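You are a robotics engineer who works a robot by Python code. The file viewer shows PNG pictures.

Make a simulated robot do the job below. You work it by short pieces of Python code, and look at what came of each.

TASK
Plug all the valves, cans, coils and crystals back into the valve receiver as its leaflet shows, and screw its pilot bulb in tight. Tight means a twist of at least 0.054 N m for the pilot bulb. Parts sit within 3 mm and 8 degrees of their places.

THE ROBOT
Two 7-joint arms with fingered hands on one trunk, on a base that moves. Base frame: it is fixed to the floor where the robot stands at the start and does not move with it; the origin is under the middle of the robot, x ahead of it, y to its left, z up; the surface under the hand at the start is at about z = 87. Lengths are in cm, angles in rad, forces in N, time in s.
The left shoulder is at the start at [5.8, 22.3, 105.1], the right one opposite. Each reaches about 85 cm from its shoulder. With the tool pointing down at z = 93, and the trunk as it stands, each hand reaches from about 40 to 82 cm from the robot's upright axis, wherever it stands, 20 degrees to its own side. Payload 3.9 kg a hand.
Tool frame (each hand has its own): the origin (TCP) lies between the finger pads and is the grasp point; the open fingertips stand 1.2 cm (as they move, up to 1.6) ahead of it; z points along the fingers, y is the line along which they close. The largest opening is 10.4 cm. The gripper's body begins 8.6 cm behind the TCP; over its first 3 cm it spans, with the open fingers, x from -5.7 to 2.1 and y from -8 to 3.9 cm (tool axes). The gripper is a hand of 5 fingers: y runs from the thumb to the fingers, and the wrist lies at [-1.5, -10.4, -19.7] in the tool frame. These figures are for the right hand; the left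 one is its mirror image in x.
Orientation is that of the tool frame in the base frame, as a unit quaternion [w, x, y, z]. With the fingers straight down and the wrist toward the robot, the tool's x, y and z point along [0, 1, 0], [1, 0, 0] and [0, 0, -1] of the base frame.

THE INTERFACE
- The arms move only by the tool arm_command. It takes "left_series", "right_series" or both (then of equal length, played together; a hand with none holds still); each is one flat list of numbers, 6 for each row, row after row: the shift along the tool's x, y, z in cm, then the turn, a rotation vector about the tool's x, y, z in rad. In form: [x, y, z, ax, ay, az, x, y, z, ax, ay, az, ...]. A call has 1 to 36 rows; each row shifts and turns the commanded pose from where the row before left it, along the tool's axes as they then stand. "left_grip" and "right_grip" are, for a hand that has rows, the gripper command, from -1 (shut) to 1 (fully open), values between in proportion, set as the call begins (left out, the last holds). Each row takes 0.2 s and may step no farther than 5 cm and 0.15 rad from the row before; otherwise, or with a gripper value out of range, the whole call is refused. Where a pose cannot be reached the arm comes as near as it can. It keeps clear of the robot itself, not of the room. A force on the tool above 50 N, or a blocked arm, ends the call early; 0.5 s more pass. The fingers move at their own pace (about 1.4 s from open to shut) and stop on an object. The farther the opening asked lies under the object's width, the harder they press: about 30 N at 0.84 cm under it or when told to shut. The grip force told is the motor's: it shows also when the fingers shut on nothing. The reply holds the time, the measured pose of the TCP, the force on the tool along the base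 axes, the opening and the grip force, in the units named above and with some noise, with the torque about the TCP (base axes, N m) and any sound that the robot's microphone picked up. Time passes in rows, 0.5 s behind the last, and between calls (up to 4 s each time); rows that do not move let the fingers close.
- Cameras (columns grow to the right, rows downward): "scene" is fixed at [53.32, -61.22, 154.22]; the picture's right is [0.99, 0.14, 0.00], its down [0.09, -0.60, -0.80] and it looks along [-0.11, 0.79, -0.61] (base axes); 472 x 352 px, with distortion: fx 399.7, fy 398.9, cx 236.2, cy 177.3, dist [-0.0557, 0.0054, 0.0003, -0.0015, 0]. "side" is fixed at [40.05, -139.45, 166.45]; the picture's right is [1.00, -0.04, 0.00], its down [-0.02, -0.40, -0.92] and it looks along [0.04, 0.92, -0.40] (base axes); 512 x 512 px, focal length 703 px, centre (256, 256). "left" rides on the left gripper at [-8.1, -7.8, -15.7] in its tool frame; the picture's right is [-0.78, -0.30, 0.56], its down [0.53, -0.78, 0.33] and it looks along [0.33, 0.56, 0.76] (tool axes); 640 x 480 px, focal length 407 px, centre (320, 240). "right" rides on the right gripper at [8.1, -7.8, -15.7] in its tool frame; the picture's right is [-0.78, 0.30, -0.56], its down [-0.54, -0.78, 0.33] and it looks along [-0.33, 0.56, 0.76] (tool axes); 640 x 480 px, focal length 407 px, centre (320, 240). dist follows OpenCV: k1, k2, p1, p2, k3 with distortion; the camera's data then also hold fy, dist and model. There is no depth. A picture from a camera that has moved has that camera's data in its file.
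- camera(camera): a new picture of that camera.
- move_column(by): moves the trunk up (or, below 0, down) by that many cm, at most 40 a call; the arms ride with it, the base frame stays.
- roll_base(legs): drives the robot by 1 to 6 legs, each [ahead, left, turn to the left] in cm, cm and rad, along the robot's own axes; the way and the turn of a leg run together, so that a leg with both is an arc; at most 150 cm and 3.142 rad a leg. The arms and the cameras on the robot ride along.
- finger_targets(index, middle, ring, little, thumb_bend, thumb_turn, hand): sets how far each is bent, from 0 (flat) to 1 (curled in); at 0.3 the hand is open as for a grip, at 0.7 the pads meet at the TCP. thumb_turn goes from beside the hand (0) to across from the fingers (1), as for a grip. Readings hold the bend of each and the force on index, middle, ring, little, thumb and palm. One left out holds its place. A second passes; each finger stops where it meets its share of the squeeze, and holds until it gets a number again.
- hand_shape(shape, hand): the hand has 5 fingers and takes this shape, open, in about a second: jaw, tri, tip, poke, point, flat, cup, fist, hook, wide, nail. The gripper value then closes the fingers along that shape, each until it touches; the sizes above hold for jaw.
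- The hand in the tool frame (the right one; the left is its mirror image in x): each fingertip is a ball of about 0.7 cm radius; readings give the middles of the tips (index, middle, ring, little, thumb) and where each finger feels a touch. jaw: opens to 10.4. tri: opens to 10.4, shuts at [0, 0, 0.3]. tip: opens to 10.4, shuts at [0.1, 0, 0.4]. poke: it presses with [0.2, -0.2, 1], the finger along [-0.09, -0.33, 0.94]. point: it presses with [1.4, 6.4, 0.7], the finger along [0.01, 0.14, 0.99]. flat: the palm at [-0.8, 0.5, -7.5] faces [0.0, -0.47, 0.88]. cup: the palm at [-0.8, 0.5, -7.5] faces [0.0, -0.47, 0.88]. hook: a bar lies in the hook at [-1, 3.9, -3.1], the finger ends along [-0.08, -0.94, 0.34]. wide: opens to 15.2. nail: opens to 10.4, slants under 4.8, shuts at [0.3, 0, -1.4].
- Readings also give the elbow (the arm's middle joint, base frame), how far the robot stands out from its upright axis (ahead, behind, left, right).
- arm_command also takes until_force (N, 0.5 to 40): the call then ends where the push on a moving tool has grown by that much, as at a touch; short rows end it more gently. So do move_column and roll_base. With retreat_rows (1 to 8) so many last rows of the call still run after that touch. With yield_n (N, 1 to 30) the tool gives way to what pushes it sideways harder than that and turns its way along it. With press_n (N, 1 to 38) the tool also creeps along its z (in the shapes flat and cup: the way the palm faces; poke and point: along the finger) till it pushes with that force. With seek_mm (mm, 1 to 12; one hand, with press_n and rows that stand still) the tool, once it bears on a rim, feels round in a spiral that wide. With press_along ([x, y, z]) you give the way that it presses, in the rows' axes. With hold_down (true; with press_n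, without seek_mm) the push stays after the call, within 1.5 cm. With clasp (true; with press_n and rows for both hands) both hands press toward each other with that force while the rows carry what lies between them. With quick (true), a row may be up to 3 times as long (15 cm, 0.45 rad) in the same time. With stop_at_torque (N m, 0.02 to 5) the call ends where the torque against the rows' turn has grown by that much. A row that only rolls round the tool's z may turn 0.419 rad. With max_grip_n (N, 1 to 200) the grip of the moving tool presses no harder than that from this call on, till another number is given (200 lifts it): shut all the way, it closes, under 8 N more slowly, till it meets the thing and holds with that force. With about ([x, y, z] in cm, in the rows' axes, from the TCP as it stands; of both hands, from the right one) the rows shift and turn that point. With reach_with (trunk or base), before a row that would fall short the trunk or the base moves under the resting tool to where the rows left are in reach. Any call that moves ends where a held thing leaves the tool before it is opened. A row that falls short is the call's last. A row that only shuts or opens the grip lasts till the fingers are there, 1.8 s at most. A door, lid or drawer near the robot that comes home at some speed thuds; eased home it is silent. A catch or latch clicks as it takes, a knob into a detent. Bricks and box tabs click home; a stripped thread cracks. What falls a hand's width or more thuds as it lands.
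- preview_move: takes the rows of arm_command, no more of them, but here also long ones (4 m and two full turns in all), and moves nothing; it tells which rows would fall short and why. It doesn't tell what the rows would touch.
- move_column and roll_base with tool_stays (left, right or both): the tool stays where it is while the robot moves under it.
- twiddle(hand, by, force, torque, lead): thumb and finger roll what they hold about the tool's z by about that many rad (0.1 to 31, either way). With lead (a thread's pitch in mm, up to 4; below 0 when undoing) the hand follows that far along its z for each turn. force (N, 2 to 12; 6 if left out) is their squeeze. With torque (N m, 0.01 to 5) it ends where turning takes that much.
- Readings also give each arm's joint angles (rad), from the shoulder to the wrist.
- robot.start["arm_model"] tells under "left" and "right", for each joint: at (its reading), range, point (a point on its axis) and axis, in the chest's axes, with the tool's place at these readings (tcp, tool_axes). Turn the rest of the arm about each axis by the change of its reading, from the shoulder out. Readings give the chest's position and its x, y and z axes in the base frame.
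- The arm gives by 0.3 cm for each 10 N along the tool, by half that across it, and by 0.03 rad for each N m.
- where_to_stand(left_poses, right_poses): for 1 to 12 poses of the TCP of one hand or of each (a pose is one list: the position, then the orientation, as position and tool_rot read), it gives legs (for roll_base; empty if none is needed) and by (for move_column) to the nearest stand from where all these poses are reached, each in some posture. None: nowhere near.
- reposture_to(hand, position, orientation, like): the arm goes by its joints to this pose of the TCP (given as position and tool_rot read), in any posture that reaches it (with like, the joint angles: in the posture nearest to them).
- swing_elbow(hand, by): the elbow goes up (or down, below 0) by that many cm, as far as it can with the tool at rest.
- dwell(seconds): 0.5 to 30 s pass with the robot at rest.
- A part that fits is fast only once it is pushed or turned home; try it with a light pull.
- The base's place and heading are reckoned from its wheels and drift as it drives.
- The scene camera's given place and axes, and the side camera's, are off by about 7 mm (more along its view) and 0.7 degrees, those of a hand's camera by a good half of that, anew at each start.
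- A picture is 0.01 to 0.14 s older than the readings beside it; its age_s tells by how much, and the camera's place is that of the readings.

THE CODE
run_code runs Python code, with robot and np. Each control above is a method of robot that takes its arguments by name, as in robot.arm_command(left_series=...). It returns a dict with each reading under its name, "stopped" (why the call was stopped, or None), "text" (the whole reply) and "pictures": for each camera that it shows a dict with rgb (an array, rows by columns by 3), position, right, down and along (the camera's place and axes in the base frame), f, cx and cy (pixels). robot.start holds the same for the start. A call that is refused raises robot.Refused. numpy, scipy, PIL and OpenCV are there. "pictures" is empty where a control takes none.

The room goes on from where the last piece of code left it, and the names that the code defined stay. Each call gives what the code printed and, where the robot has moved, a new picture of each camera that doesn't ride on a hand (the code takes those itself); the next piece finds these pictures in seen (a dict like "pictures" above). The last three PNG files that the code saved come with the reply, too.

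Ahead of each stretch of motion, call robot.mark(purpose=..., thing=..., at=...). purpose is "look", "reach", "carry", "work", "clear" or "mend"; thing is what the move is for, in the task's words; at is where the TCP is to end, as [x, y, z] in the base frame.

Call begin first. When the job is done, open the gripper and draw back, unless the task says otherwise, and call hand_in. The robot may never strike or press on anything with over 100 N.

Request:
begin()

```text
The code runs in /workdir/runs/start0.
clock: 0.0
left_position: [56.95, 22.2, 113.19]
left_tool_rot: [-0.001, 0.707, 0.707, 0.0]
left_wrist_force: [-0.5, -0.1, -0.4]
left_moment: [0.0, -0.01, 0.0]
left_finger_gap: 10.34
left_grasp_force: 0.1
left_shape: jaw
left_bend: [0.3, 0.3, 0.3, 0.3, 0.3, 0.97]
left_finger forces: [0.1, 0.0, 0.0, 0.1, 0.0, 0.0]
left_fingertips: [[-0.49, 5.82, 0.26], [1.08, 5.84, 0.36], [2.82, 6.04, -0.02], [4.28, 5.74, -1.94], [0.01, -5.88, 0.2]]
left_joint angles: [1.826, 0.538, -0.703, 1.484, 0.99, -2.014, 0.599]
left_elbow: [34.21, 37.99, 109.41]
right_position: [47.42, -17.3, 112.58]
right_tool_rot: [-0.001, 0.708, 0.706, 0.0]
right_wrist_force: [0.0, 0.7, 0.6]
right_moment: [-0.01, -0.02, 0.0]
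right_finger_gap: 10.38
right_grasp_force: 0.0
right_shape: jaw
right_bend: [0.3, 0.3, 0.3, 0.3, 0.3, 0.97]
right_finger forces: [0.0, 0.0, 0.0, 0.0, 0.0, 0.0]
right_fingertips: [[0.59, 5.88, 0.29], [-1.13, 5.92, 0.33], [-2.79, 5.98, 0.06], [-4.33, 5.64, -1.89], [0.0, -5.9, 0.19]]
right_joint angles: [1.986, 0.667, -0.93, 1.841, 1.349, -2.012, 1.025]
right_elbow: [31.47, -41.29, 113.12]
trunk travel left (down, up): [-17.5, 21.6]
robot x, y, heading: [0.04, -0.21, -0.001]
stands out: [64.6, 42.3, 46.0, 49.1]
chest position: [2.12, -0.01, 105.59]
chest axes: [[0.9856, 0.0, -0.1689], [0.0, 1.0, 0.0], [0.1689, 0.0, 0.9856]]
at 0 s; pictures: scene, side
```

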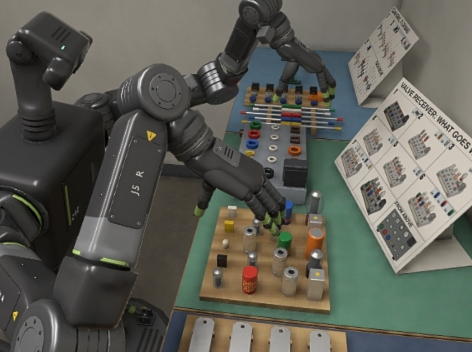

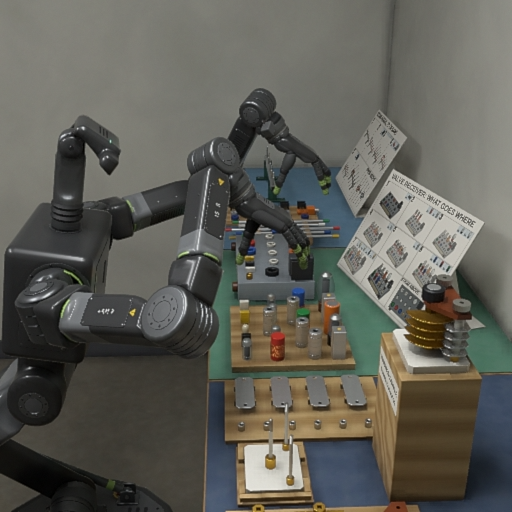

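```python
from PIL import Image
import cv2, json
print(robot.start.keys())
def save(p,name,scale=1,crop=None):
    im=Image.fromarray(p['rgb'] if isinstance(p,dict) else p)
    if crop: im=im.crop(crop)
    if scale!=1: im=im.resize((int(im.width*scale),int(im.height*scale)),Image.LANCZOS)
    im.save(name)
rl=robot.camera(camera='left'); rr=robot.camera(camera='right')
print(rl['text']); 
L0=rl['pictures']['left'];R0=rr['pictures']['right']
print({k:v for k,v in L0.items() if k!='rgb'})
print({k:v for k,v in R0.items() if k!='rgb'})
save(L0,'l.png',2);save(R0,'r.png',2)
save(robot.start['pictures']['scene'],'s.png',3)
print(robot.start['arm_model'])
```

```text
dict_keys(['stopped', 'text', 'clock', 'left_position', 'left_tool_rot', 'left_wrist_force', 'left_moment', 'left_finger_gap', 'left_grasp_force', 'left_shape', 'left_bend', 'left_finger forces', 'left_fingertips', 'left_joint angles', 'left_elbow', 'right_position', 'right_tool_rot', 'right_wrist_force', 'right_moment', 'right_finger_gap', 'right_grasp_force', 'right_shape', 'right_bend', 'right_finger forces', 'right_fingertips', 'right_joint angles', 'right_elbow', 'trunk travel left (down, up)', 'robot x, y, heading', 'stands out', 'chest position', 'chest axes', 'pictures', 'arm_model'])
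taken
{'position': array([ 49.28,  14.09, 128.95]), 'right': array([-0.2979, -0.7755, -0.5567]), 'down': array([-0.7766,  0.536 , -0.3311]), 'along': array([ 0.5551,  0.3337, -0.7619]), 'f': 406.9, 'cx': 320.0, 'cy': 240.0, 'age_s': 0.116}
{'position': array([ 39.7 ,  -9.13, 128.25]), 'right': array([ 0.2958, -0.7761,  0.5571]), 'down': array([-0.7778, -0.5342, -0.3313]), 'along': array([ 0.5547, -0.3352, -0.7616]), 'f': 406.9, 'cx': 320.0, 'cy': 240.0, 'age_s': 0.12}
{'left': {'at': [1.82544, 0.53756, -0.70407, 1.48318, 0.99047, -2.01341, 0.59847], 'range': [[-1.15192, 2.96706], [-0.40143, 2.56563], [-2.56563, 2.56563], [0.03491, 2.51327], [-2.86234, 2.86234], [-2.00713, 2.00713], [-3.00197, 3.00197]], 'point': [[3.74, 15.35, 0.03], [3.74, 22.3, 0.03], [11.91, 27.33, 2.18], [31.21, 37.96, 8.83], [34.77, 34.15, 17.22], [38.86, 23.68, 34.44], [42.87, 23.68, 30.68]], 'axis': [[0.0, -1.0, 0.0], [-0.2542, 0.0, 0.9672], [-0.8308, -0.512, -0.2183], [0.5419, -0.6548, -0.5269], [-0.199, 0.5091, -0.8374], [-0.3857, -0.8262, -0.4107], [-0.7289, 0.0, 0.6846]], 'slides': [False, False, False, False, False, False, False], 'tcp': [52.51, 22.18, 16.78], 'tool_axes': [[-0.0001, 1.0, 0.0], [0.9854, 0.0001, 0.1701], [0.1701, 0.0, -0.9854]]}, 'right': {'at': [1.98618, 0.66602, -0.92974, 1.84097, 1.34949, -2.01254, 1.02486], 'range': [[-1.15192, 2.96706], [-0.40143, 2.56563], [-2.56563, 2.56563], [0.03491, 2.51327], [-2.86234, 2.86234], [-2.00713, 2.00713], [-3.00197, 3.00197]], 'point': [[3.74, -15.36, 0.03], [3.74, -22.31, 0.03], [10.8, -28.38, 3.17], [27.71, -41.29, 11.98], [29.31, -34.67, 19.14], [29.52, -18.79, 32.2], [33.53, -18.79, 28.43]], 'axis': [[0.0, -1.0, 0.0], [0.4057, 0.0, -0.914], [0.7187, -0.6178, 0.319], [-0.6628, -0.4702, 0.5827], [0.0105, 0.7723, 0.6352], [0.5849, -0.52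, 0.6225], [0.7287, -0.0002, -0.6849]], 'slides': [False, False, False, False, False, False, False], 'tcp': [43.17, -17.29, 14.53], 'tool_axes': [[0.0008, 1.0, 0.0006], [0.9855, -0.0009, 0.1698], [0.1698, 0.0004, -0.9855]]}}
at 0 s; pictures: l.png, r.png, s.png
```

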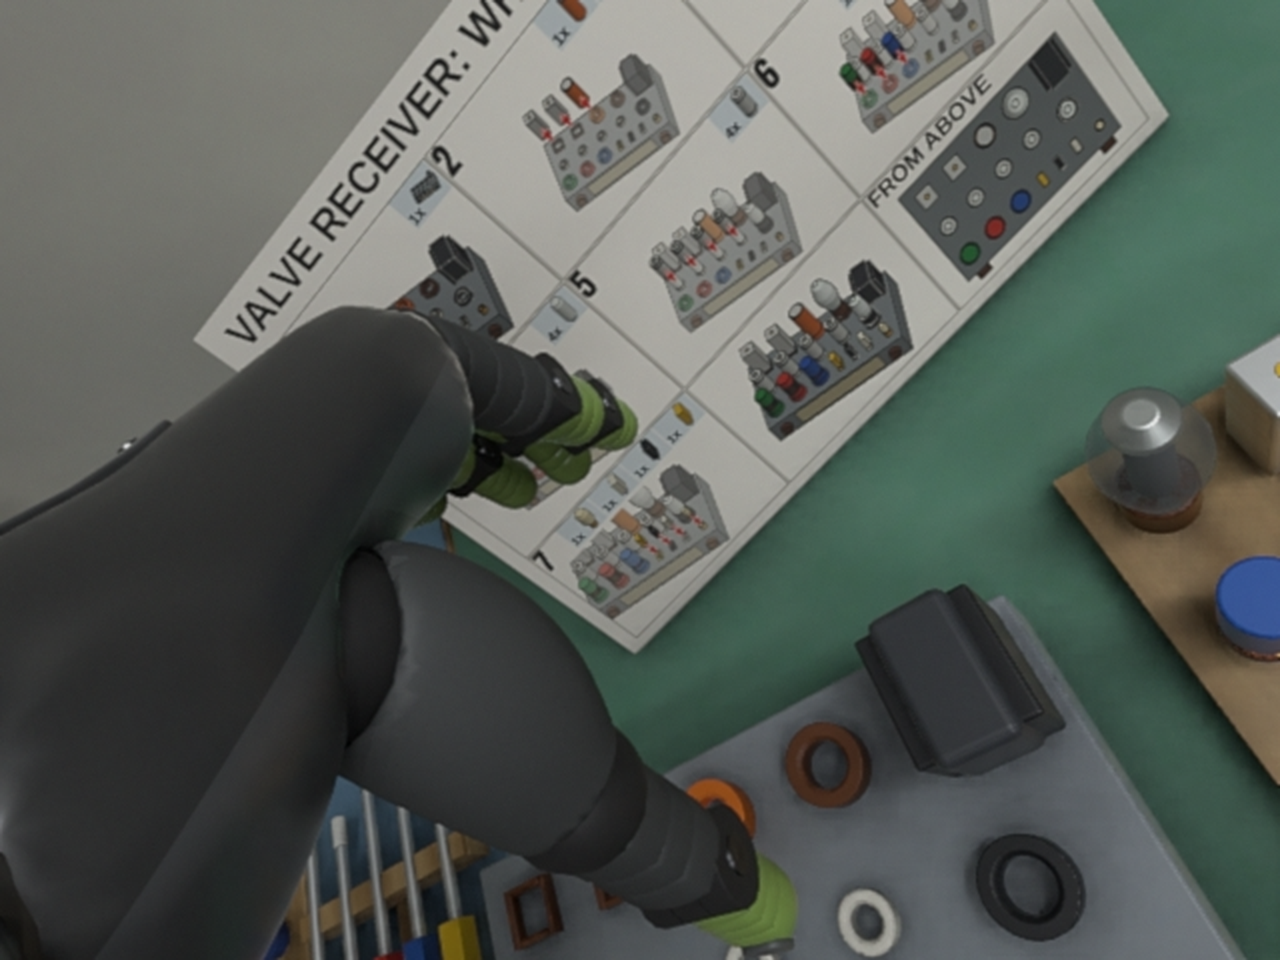

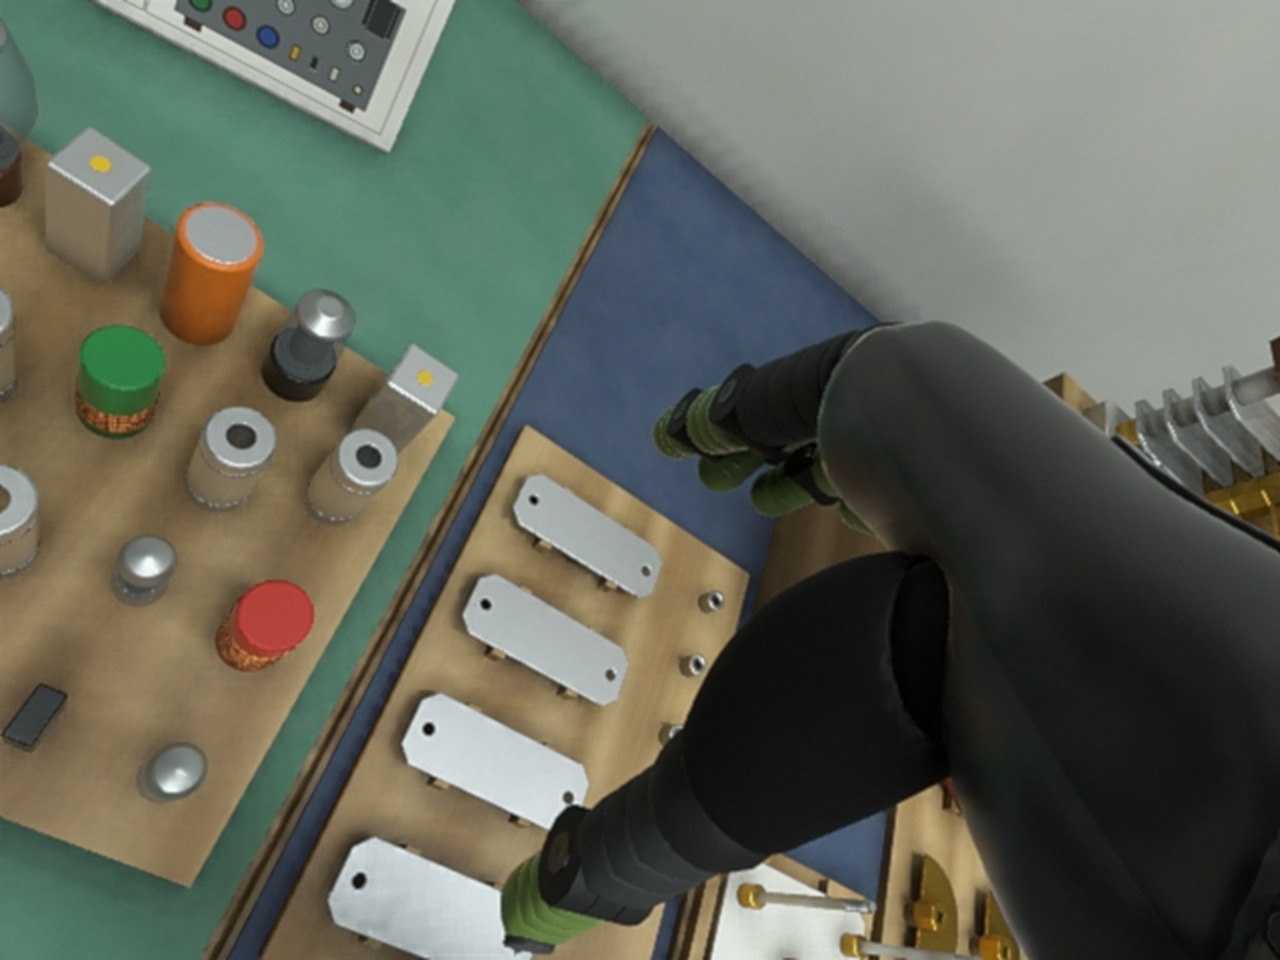

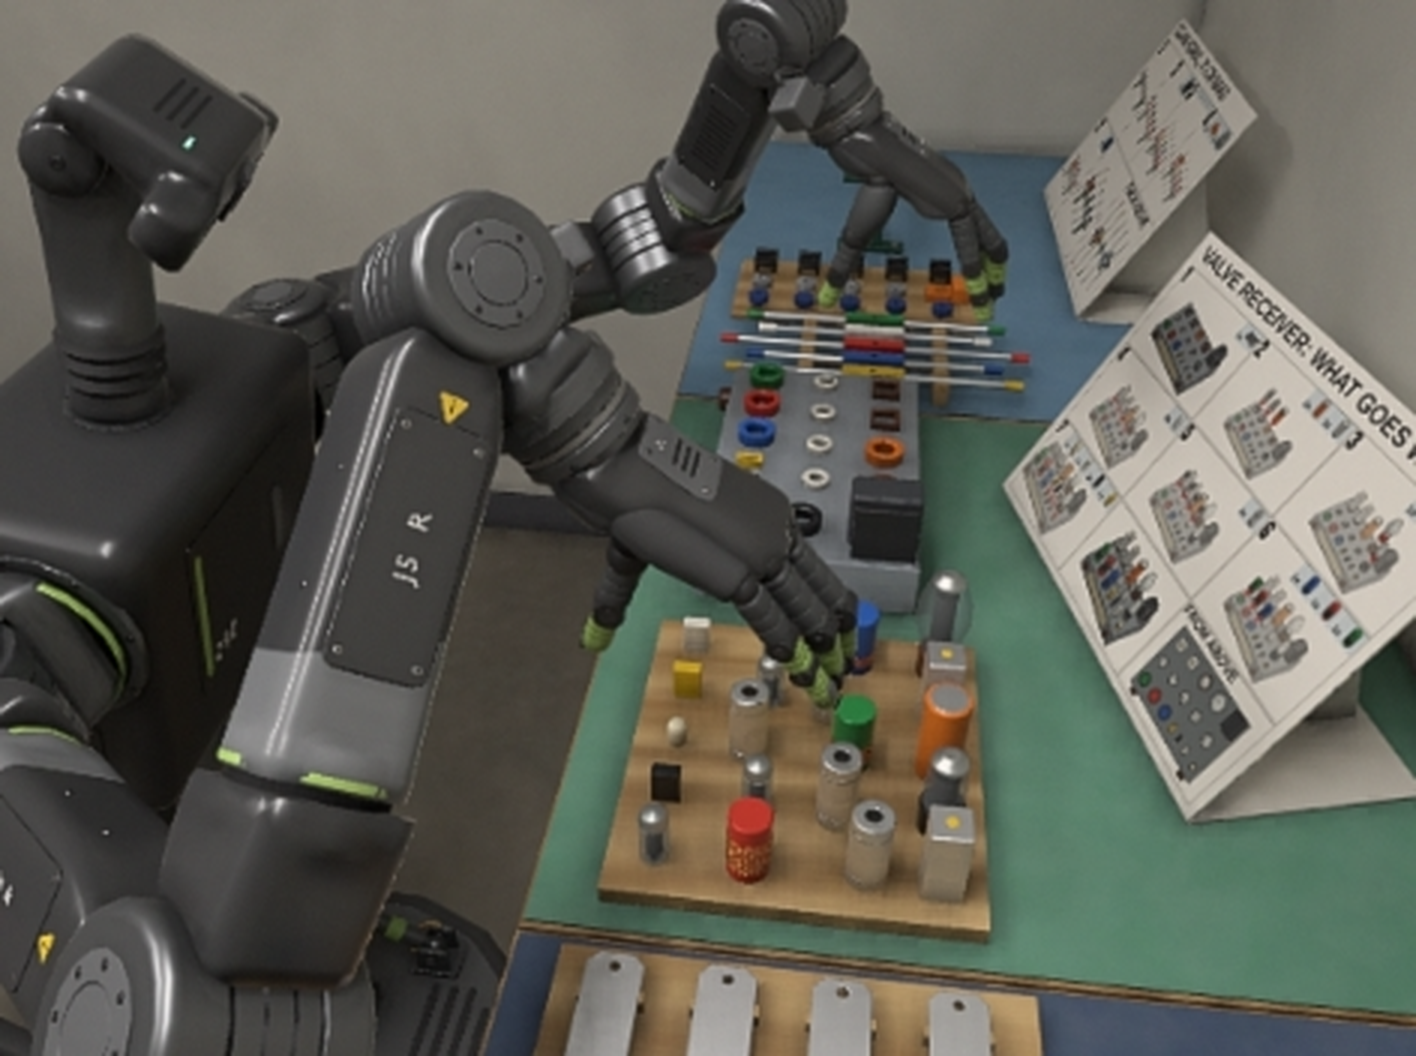

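```python
S0=robot.start['pictures']['scene'];D0=robot.start['pictures']['side']
print({k:v for k,v in S0.items() if k!='rgb'})
print({k:v for k,v in D0.items() if k!='rgb'})
def avgpic(cam,n=6):
    ps=[robot.camera(camera=cam)['pictures'][cam] for i in range(n)]
    p=dict(ps[0]); p['rgb']=np.mean([q['rgb'].astype(float) for q in ps],0).round().astype(np.uint8)
    for k in ('position','right','down','along'):
        p[k]=np.mean([np.array(q[k]) for q in ps],0)
    return p
S0=avgpic('scene');D0=avgpic('side');L0=avgpic('left');R0=avgpic('right')
def rect(p,quad,w,h):
    H=cv2.getPerspectiveTransform(np.float32([[0,0],[w,0],[w,h],[0,h]]),np.float32(quad))
    return cv2.warpPerspective(p['rgb'],H,(w,h),flags=cv2.INTER_CUBIC|cv2.WARP_INVERSE_MAP)
save(D0,'d.png',6,(325,160,495,340))
save(S0,'s.png',6,(320,60,472,285))
im=Image.fromarray(L0['rgb']).resize((1920,1440),Image.LANCZOS).rotate(-45,Image.BICUBIC,expand=True)
im.crop((600,400,2200,1500)).save('l.png')
```

```text
{'position': array([ 53.32, -61.22, 154.22]), 'right': array([0.9896, 0.1436, 0.    ]), 'down': array([ 0.0869, -0.5989, -0.7961]), 'along': array([-0.1143,  0.7879, -0.6052]), 'f': 399.7, 'cx': 236.2, 'cy': 177.3, 'fy': 398.9, 'dist': array([-0.0557,  0.0054,  0.0003, -0.0015,  0.    ]), 'model': 'radial', 'age_s': 0.116}
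{'position': array([  40.05, -139.45,  166.45]), 'right': array([ 0.999 , -0.0447,  0.    ]), 'down': array([-0.0179, -0.3995, -0.9166]), 'along': array([ 0.0409,  0.9156, -0.3999]), 'f': 703.4, 'cx': 256.0, 'cy': 256.0, 'age_s': 0.108}
at 0 s; pictures: d.png, s.png, l.png
```

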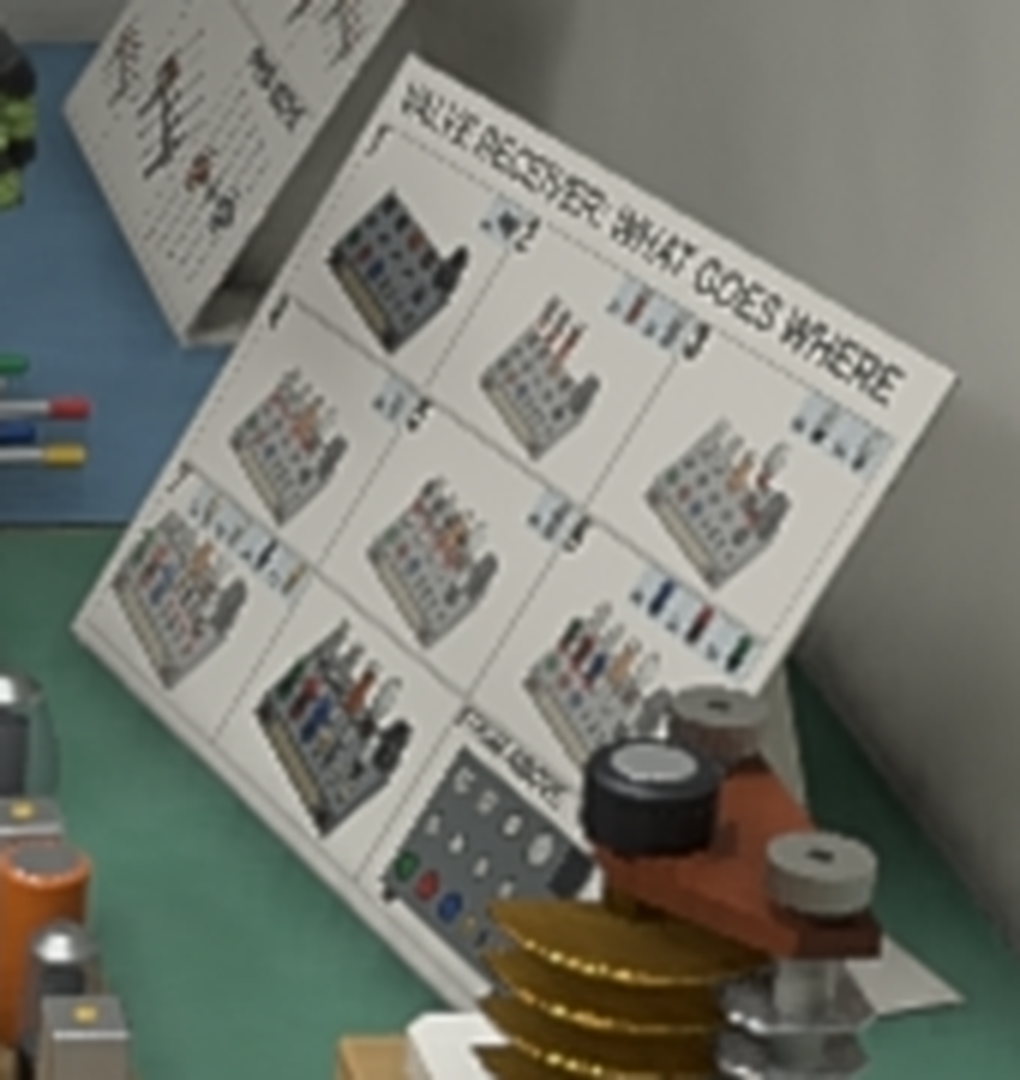

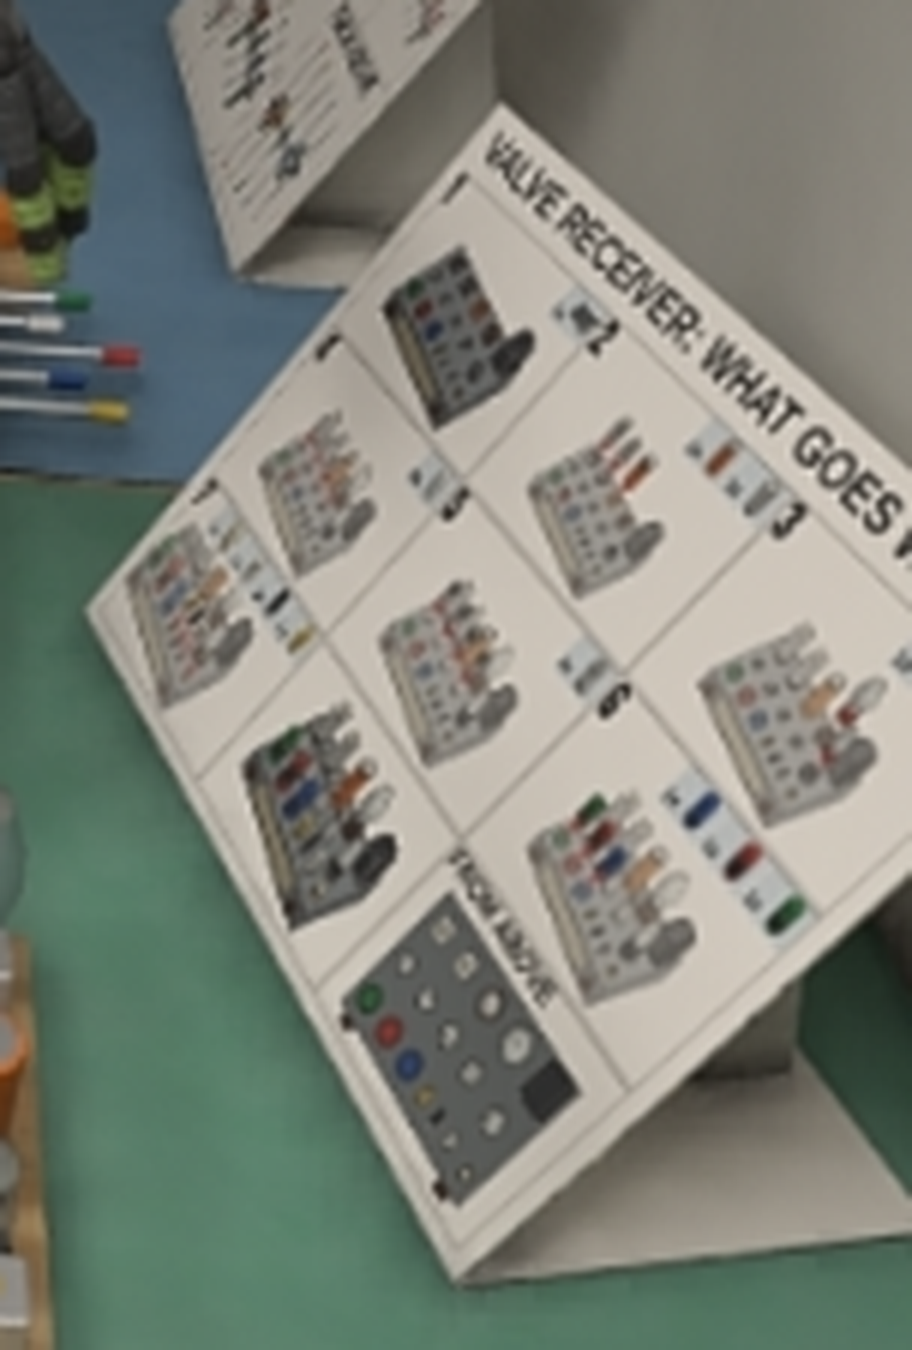

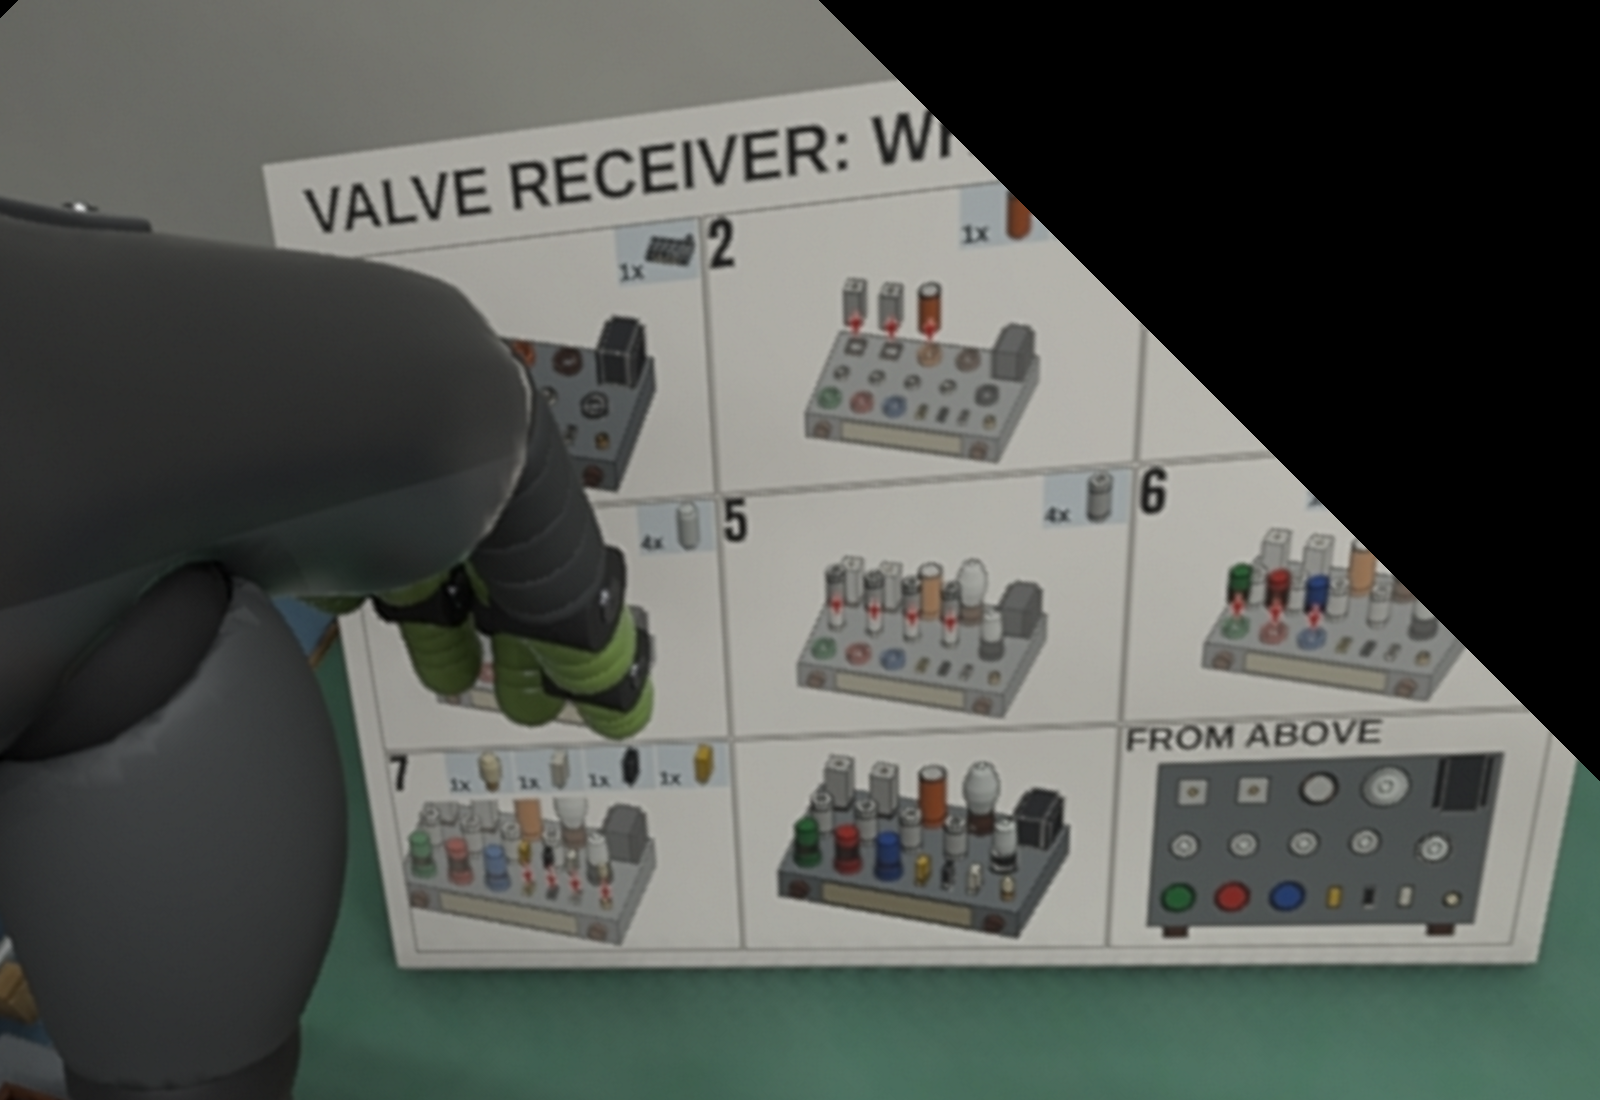

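```python
from PIL import ImageDraw
from scipy.spatial.transform import Rotation as Rot
from scipy.optimize import least_squares
def camR(p): return np.array([p['right'],p['down'],p['along']],float)
def proj(p,X):
    X=np.atleast_2d(np.array(X,float)); c=(X-p['position'])@camR(p).T
    x=c[:,0]/c[:,2];y=c[:,1]/c[:,2]
    if 'dist' in p:
        k1,k2,p1,p2,k3=p['dist'];r2=x*x+y*y;g=1+k1*r2+k2*r2**2+k3*r2**3
        x,y=x*g+2*p1*x*y+p2*(r2+2*x*x),y*g+p1*(r2+2*y*y)+2*p2*x*y
    return np.stack([p['f']*x+p['cx'],p.get('fy',p['f'])*y+p['cy']],1)
def ray(p,u,v):
    x=(u-p['cx'])/p['f'];y=(v-p['cy'])/p.get('fy',p['f'])
    if 'dist' in p:
        x,y=cv2.undistortPoints(np.array([[[x,y]]],float),np.eye(3),np.array(p['dist']))[0,0]
    d=np.array([x,y,1.])@camR(p); return d/np.linalg.norm(d)
def onz(p,u,v,z):
    d=ray(p,u,v);o=np.array(p['position']);return o+d*(z-o[2])/d[2]
def tri(obs):
    A=np.zeros((3,3));b=np.zeros(3)
    for p,u,v in obs:
        d=ray(p,u,v);M=np.eye(3)-np.outer(d,d);A+=M;b+=M@p['position']
    X=np.linalg.solve(A,b)
    return X,[np.round(proj(p,X)[0]-[u,v],1) for p,u,v in obs]
def gridview(p,name,crop,scale,step=10,pts=None):
    # pixel coords: continuous, pixel i spans i..i+1
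    im=Image.fromarray(p['rgb']).crop(crop); im=im.resize((im.width*scale,im.height*scale),Image.BICUBIC)
    d=ImageDraw.Draw(im)
    for u in range((crop[0]//step+1)*step,crop[2],step):
        x=(u-crop[0])*scale; d.line([x,0,x,8],fill='yellow'); d.text((x+2,8),str(u),fill='yellow')
    for v in range((crop[1]//step+1)*step,crop[3],step):
        y=(v-crop[1])*scale; d.line([0,y,8,y],fill='yellow'); d.text((10,y-5),str(v),fill='yellow')
    if pts is not None:
        for u,v in pts:
            x=(u-crop[0])*scale;y=(v-crop[1])*scale
            d.line([x-4,y,x+4,y],fill='magenta');d.line([x,y-4,x,y+4],fill='magenta')
    im.save(name)
gridview(S0,'s.png',(190,110,340,320),6)
gridview(D0,'d.png',(220,220,370,380),8)
gridview(R0,'r.png',(0,0,250,460),3,20)
```

```text
at 0 s; pictures: s.png, d.png, r.png
```

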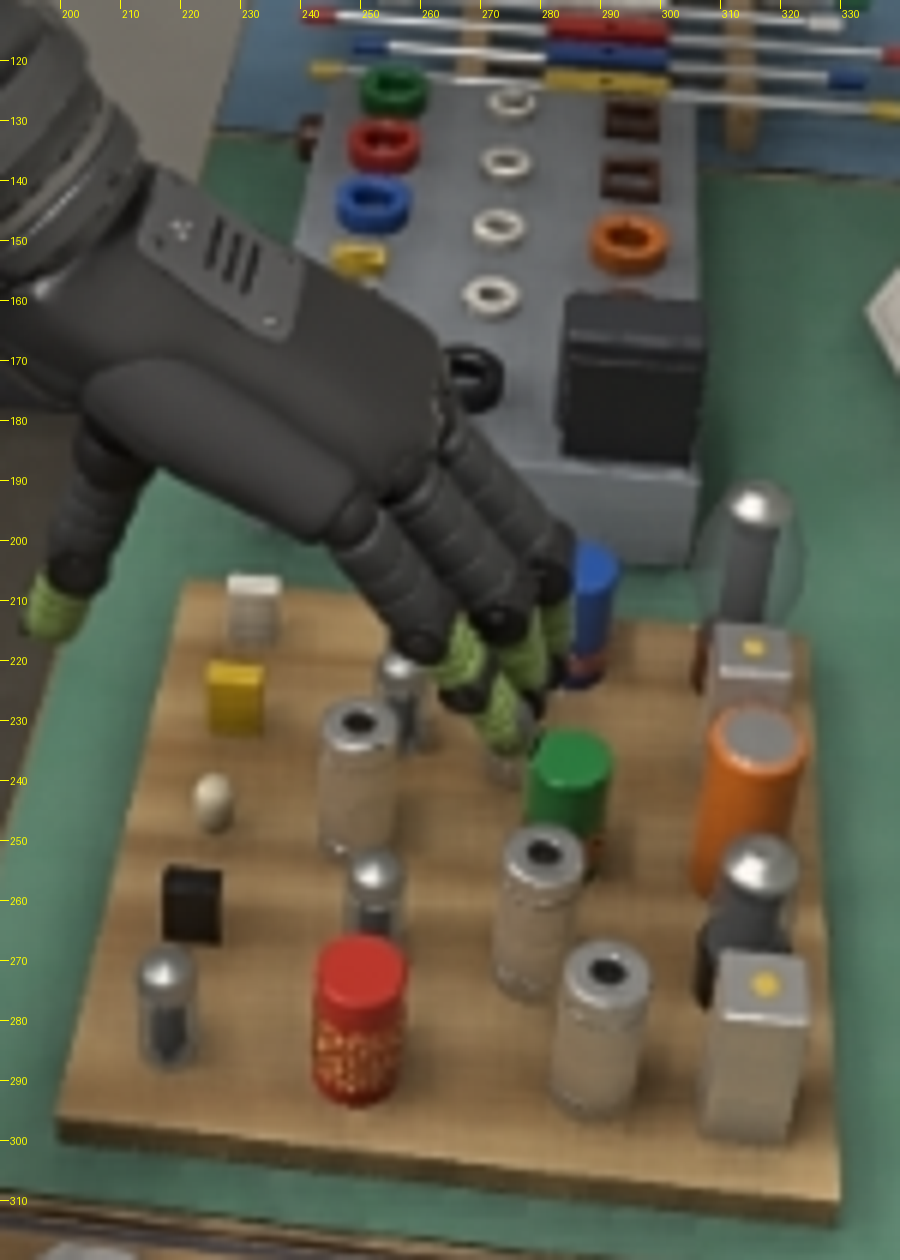

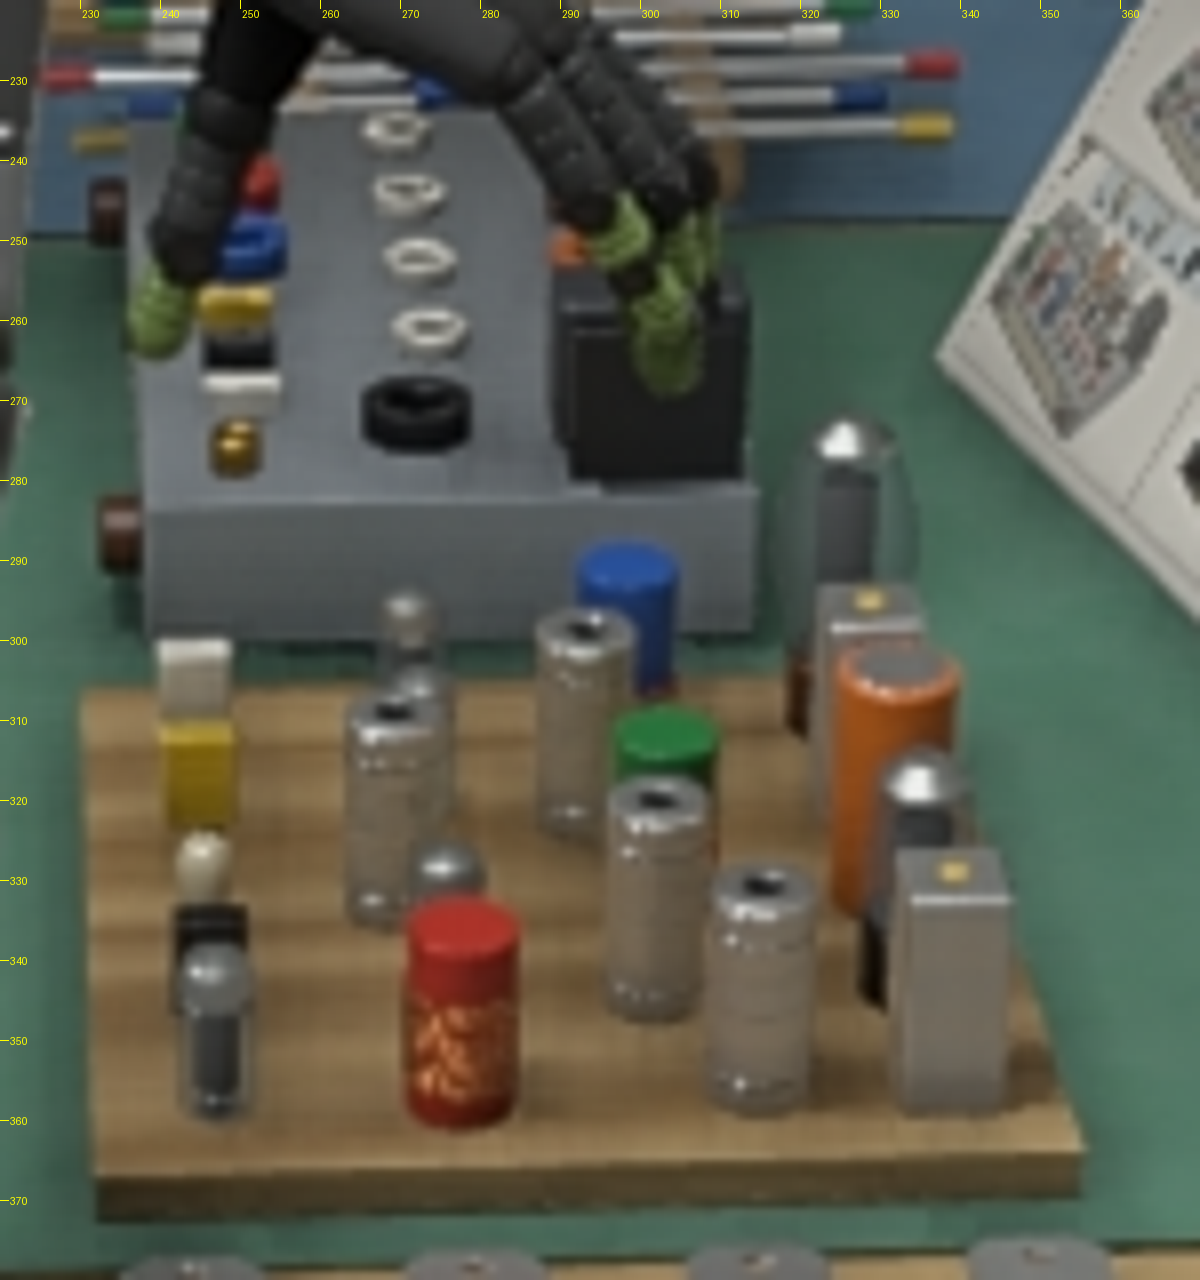

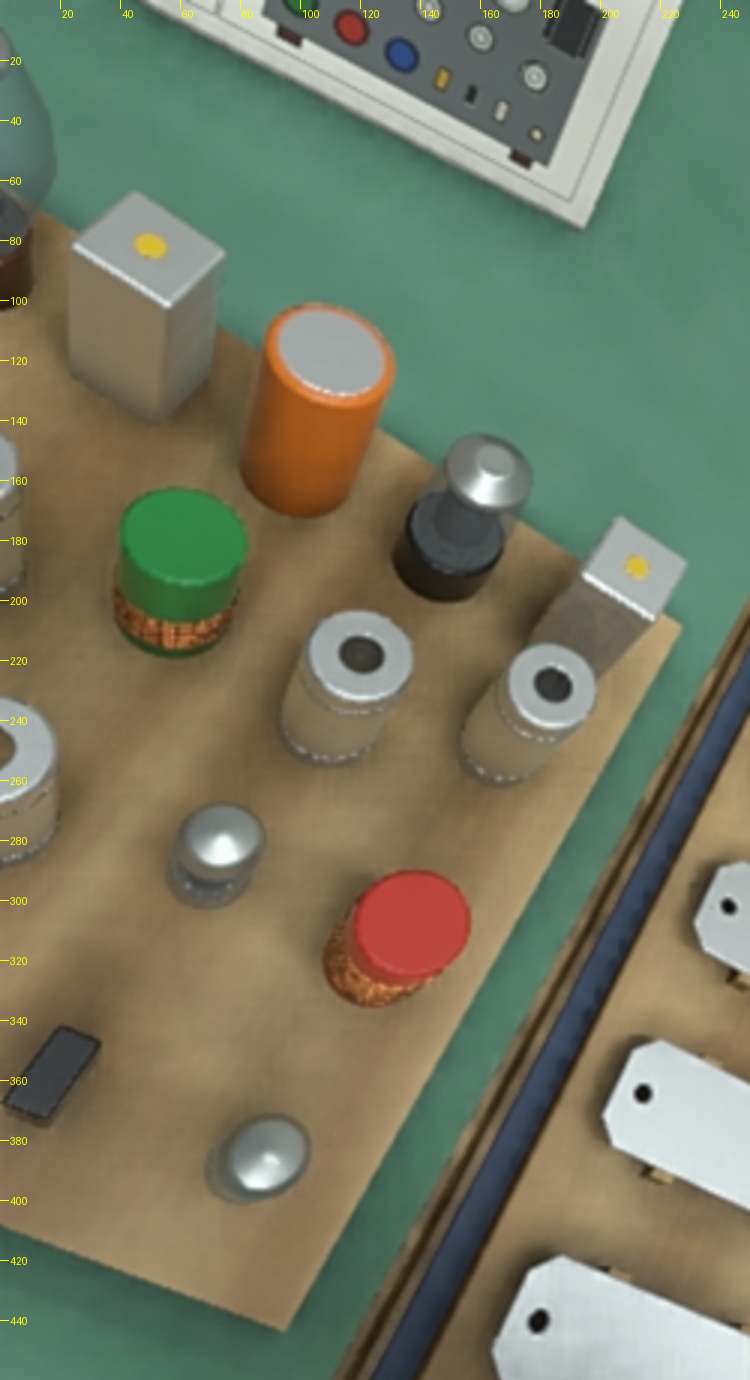

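```python
s=lambda x,y:(S0,190+x/6,110+y/6)
d_=lambda x,y:(D0,220+x/8,220+y/8)
r_=lambda x,y:(R0,x/3,y/3)
l_=lambda x,y:(L0,x/2,y/2)
OBS={
'ifB':[s(765,985),d_(955,872),r_(637,567)],
'ifA':[s(754,648),d_(870,600),r_(150.5,245.5)],
'orange':[s(757,735),d_(898,665),r_(332,353)],
'green':[s(571,755),d_(667,730),r_(183,535)],
'red':[s(361,967),d_(464,924),r_(412,924)],
'sh1':[s(607,972),d_(764,886),r_(553,685)],
'sh2':[s(543,853),d_(658,800),r_(361,654)],
'sh3':[s(358,722),d_(394,712)],
'blue':[s(587,565),d_(629,565),l_(1265,600)],
'bc1':[s(55,1118),d_(95,1177),r_(285,1331)],
'bc2':[s(841,1198),d_(1085,1150),r_(682,627)],
'bc3':[s(186,579),d_(81,689)],
'w4':[s(491,294),d_(429,325),l_(869,921)],
'w3':[s(498,225),d_(419,256)],
'w2':[s(505,160),d_(408,191)],
'w1':[s(512,101),d_(396,128)],
'blk':[s(465,370),d_(417,400),l_(1031,887)],
'ch_br':[s(700,476),d_(758,490),l_(1005,597)],
'kblk':[s(192,874),d_(211,914),r_(52,1072)],
'kyel':[s(236,669),d_(198,731)],
'kwh':[s(254,581),d_(194,648)],
'v1':[s(166,968),d_(216,965),r_(268,1155)],
}
for k,o in OBS.items():
    X,e=tri(o);print(k,X.round(2),e)
```

```text
ifB [ 62.36 -11.44  94.01] [array([4.2, 3.5]), array([-4.2, -1.9]), array([-1.5, -1. ])]
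ifA [62.26  4.21 94.04] [array([4. , 2.7]), array([-4. , -1.6]), array([-1.5, -1. ])]
orange [62.24 -1.03 94.69] [array([4.3, 3.2]), array([-4.4, -1.8]), array([-1.5, -1.3])]
green [55.87 -1.02 92.81] [array([3.8, 3.1]), array([-4.2, -1.8]), array([-1.1, -1.6])]
red [ 49.51 -11.53  92.86] [array([3.5, 3.3]), array([-4.1, -2.1]), array([-0.6, -2.1])]
sh1 [ 57.4  -11.25  93.61] [array([4. , 3.4]), array([-4.1, -2. ]), array([-1.3, -1.1])]
sh2 [55.11 -6.47 93.61] [array([3.9, 3.1]), array([-4. , -1.9]), array([-1.2, -1. ])]
sh3 [48.3  -0.7  93.32] [array([4. , 2.2]), array([-4.1, -1.6])]
blue [55.75  8.89 93.12] [array([2.5, 2.9]), array([-4.2, -2.1]), array([-4.7, -3.5])]
bc1 [ 39.84 -14.77  87.48] [array([3.2, 3. ]), array([-3.8, -2.2]), array([-0.4, -1.4])]
bc2 [ 65.59 -14.45  87.39] [array([4.2, 4.2]), array([-4.3, -2.2]), array([-1.8, -1.3])]
bc3 [39.69 12.04 87.74] [array([3.3, 2.3]), array([-3.6, -2. ])]
w4 [51.04 27.5  92.68] [array([3.3, 2.2]), array([-4.1, -1.9]), array([-0.5, -1.3])]
w3 [51.06 32.6  93.01] [array([3.5, 2.4]), array([-4. , -2.1])]
w2 [51.02 38.16 93.11] [array([3.5, 2.5]), array([-3.9, -2.2])]
w1 [50.97 43.49 93.31] [array([3.2, 2.5]), array([-3.8, -2.3])]
blk [50.23 21.   93.05] [array([2.9, 2.5]), array([-4.2, -2.1]), array([-2.2, -3.3])]
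ch_br [60.38 16.41 91.9 ] [array([3.3, 3.1]), array([-4.6, -2.1]), array([-2.9, -2. ])]
kblk [43.07 -6.41 90.48] [array([3.2, 3.3]), array([-3.9, -2.4]), array([-0.7, -1.8])]
kyel [43.01  4.61 90.11] [array([3.6, 2.3]), array([-3.8, -1.9])]
kwh [43.01  9.36 90.41] [array([3.6, 2.4]), array([-3.9, -2. ])]
v1 [ 43.11 -11.64  91.89] [array([3.2, 3.1]), array([-3.7, -2.2]), array([-0.7, -1.4])]
at 0 s; pictures: none, as the robot has not moved
```

```python
def q2R(q): return Rot.from_quat([q[1],q[2],q[3],q[0]]).as_matrix()
def R2q(R):
    q=Rot.from_matrix(R).as_quat(); return [q[3],q[0],q[1],q[2]]
RD=np.array([[0,1,0],[1,0,0],[0,0,-1.]]).T
def Rz(a): return Rot.from_rotvec([0,0,a]).as_matrix()
def rows_between(poses,p0,R0_):
    out=[];p=np.array(p0,float);R=R0_
    for q,Q in poses:
        out+=list(R.T@(np.array(q)-p))+list(Rot.from_matrix(R.T@Q).as_rotvec());p=np.array(q,float);R=Q
    return [float(x) for x in out]
st=robot.start
pL=np.array(st['left_position']);RL=q2R(st['left_tool_rot'])
for yaw in (0,-0.5,0.5,-1.57):
    P=[(62,4,104),(62,4,93),(62,-11.5,104),(62,-11.5,93),(43,-11.5,104),(43,-11.5,90),(43,9,90),(43,9,104),(44,19,104),(44,19,94),(44,43,106),(44,43,96),(58,43,108),(58,43,98)]
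    r=robot.preview_move(left_series=rows_between([(p,Rz(yaw)@RD) for p in P],pL,RL))
    print(yaw,r['text'])
```

```text
0 every row is in reach
left fingertips at the last pose, as now bent (base frame): [[63.7, 42.4, 97.8], [63.8, 44.1, 97.6], [63.9, 45.8, 98.0], [63.6, 47.3, 99.9], [52.0, 43.0, 97.8]]
-0.5 every row is in reach
left fingertips at the last pose, as now bent (base frame): [[62.7, 39.7, 97.8], [63.6, 41.1, 97.7], [64.5, 42.6, 98.1], [64.9, 44.0, 99.9], [52.7, 45.8, 97.8]]
0.5 left hand would fall short: row 3, 4, 5, 6, 7 (row 3: the arm would meet the other arm; short by 4.4 cm and 0.0 rad; another posture of the arm reaches the last pose; with reach_with the robot looks for a place from which the rows are in reach)
left fingertips at the last pose, as now bent (base frame): [[63.3, 45.2, 97.7], [62.5, 46.8, 97.6], [61.8, 48.3, 98.0], [60.8, 49.5, 99.9], [52.7, 40.2, 97.8]]
-1.57 left hand would fall short: row 3, 4, 13, 14 (row 3: joint 4 at its end (1 is at the shoulder); short by 3.5 cm and 0.0 rad; another posture of the arm reaches the last pose; with reach_with the robot looks for a place from which the rows are in reach)
left fingertips at the last pose, as now bent (base frame): [[57.3, 37.2, 97.7], [59.0, 37.1, 97.7], [60.7, 37.0, 98.1], [62.2, 37.3, 100.0], [57.9, 48.9, 97.8]]
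at 0 s; pictures: scene, side
```

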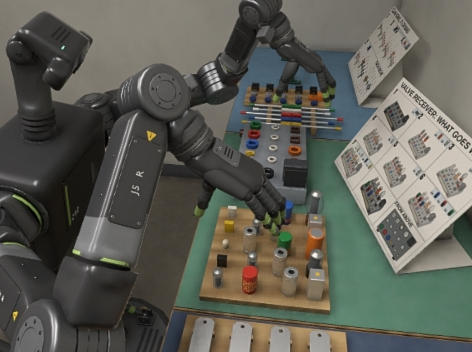

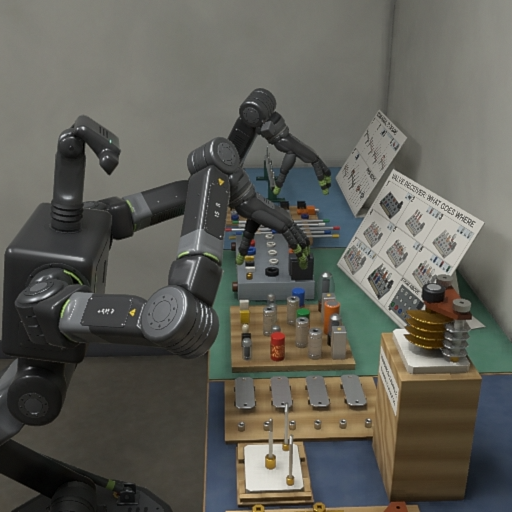

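```python
O2={'leaf_bl':[(S0,320+85/6,60+610/6),(D0,325+72/6,160+628/6),(L0,636/2,653/2)],
'leaf_br':[(S0,320+456/6,60+1283/6),(R0,388/2,151/2),(L0,1168/2,114/2)],
'leaf_tl':[(S0,320+501/6,60+103/6),(D0,325+412/6,160+54/6),(L0,194/2,340/2)],
}
for k,o in O2.items():
    X,e=tri(o);print(k,X.round(2),e)
print(onz(D0,395,497,86.3),onz(D0,466,497,86.3),onz(D0,374,445,86.3))
pR=np.array(st['right_position']);RR=q2R(st['right_tool_rot'])
for P in [(38,-36,110),(36,-38,108),(34,-40,104)]:
    r=robot.preview_move(right_series=rows_between([(P,RD)],pR,RR));print(P,r['text'])
for h in ('left','right'):
    p=np.array(st[h+'_position']);R=q2R(st[h+'_tool_rot'])
    T=p+np.array(st[h+'_fingertips'])@R.T
    print(h,T.round(2));print(proj(S0,T).round(1),proj(D0,T).round(1),proj(L0 if h=='left' else R0,T).round(1))
```

```text
leaf_bl [69.19 37.14 86.82] [array([3.9, 2.5]), array([-4.4, -1.7]), array([-0.8,  0.3])]
leaf_br [79.01 -3.12 87.88] [array([ 0.5, -0.5]), array([1. , 0.1]), array([0.7, 1.9])]
leaf_tl [ 83.83  41.25 112.67] [array([5.2, 1.8]), array([-4.8, -1.2]), array([-0.1,  1.1])]
[ 66.11540044 -53.01970915  86.3       ] [ 77.43573021 -53.52623441  86.3       ] [ 65.31346175 -40.12758971  86.3       ]
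(38, -36, 110) every row is in reach
right fingertips at the last pose, as now bent (base frame): [[43.6, -35.4, 109.8], [43.8, -37.1, 109.7], [43.8, -38.8, 110.1], [43.6, -40.3, 112.0], [32.0, -36.0, 109.9]]
(36, -38, 108) every row is in reach
right fingertips at the last pose, as now bent (base frame): [[41.7, -37.4, 107.8], [41.8, -39.1, 107.7], [41.8, -40.8, 108.1], [41.6, -42.3, 110.0], [30.0, -38.0, 107.9]]
(34, -40, 104) every row is in reach
right fingertips at the last pose, as now bent (base frame): [[39.7, -39.4, 103.8], [39.8, -41.1, 103.7], [39.8, -42.8, 104.1], [39.6, -44.3, 106.0], [28.0, -40.0, 103.9]]
left [[ 62.77  21.71 112.92]
 [ 62.79  23.28 112.82]
 [ 62.99  25.02 113.21]
 [ 62.69  26.48 115.13]
 [ 51.07  22.21 113.  ]]
[[330.8 106.4]
 [330.5 103.6]
 [331.3  98.8]
 [330.8  88.4]
 [278.9 101.5]] [[320.1 190.9]
 [319.4 189.2]
 [319.4 185.5]
 [317.7 176.3]
 [271.7 190.6]] [[301.6 220.2]
 [281.3 236. ]
 [253.6 247.4]
 [211.3 254.7]
 [372.6 451.6]]
right [[ 53.3  -16.73 112.28]
 [ 53.34 -18.45 112.24]
 [ 53.39 -20.11 112.51]
 [ 53.05 -21.65 114.46]
 [ 41.52 -17.28 112.4 ]]
[[278.3 221.7]
 [277.8 229.9]
 [277.5 236.6]
 [275.3 234.4]
 [201.2 216. ]] [[296.5 258. ]
 [297.6 261.9]
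 [298.8 264.2]
 [298.  258. ]
 [235.  259.7]] [[338.7 217.5]
 [361.7 234.2]
 [386.4 247.5]
 [430.1 256.1]
 [269.4 450.8]]
at 0 s; pictures: scene, side
```

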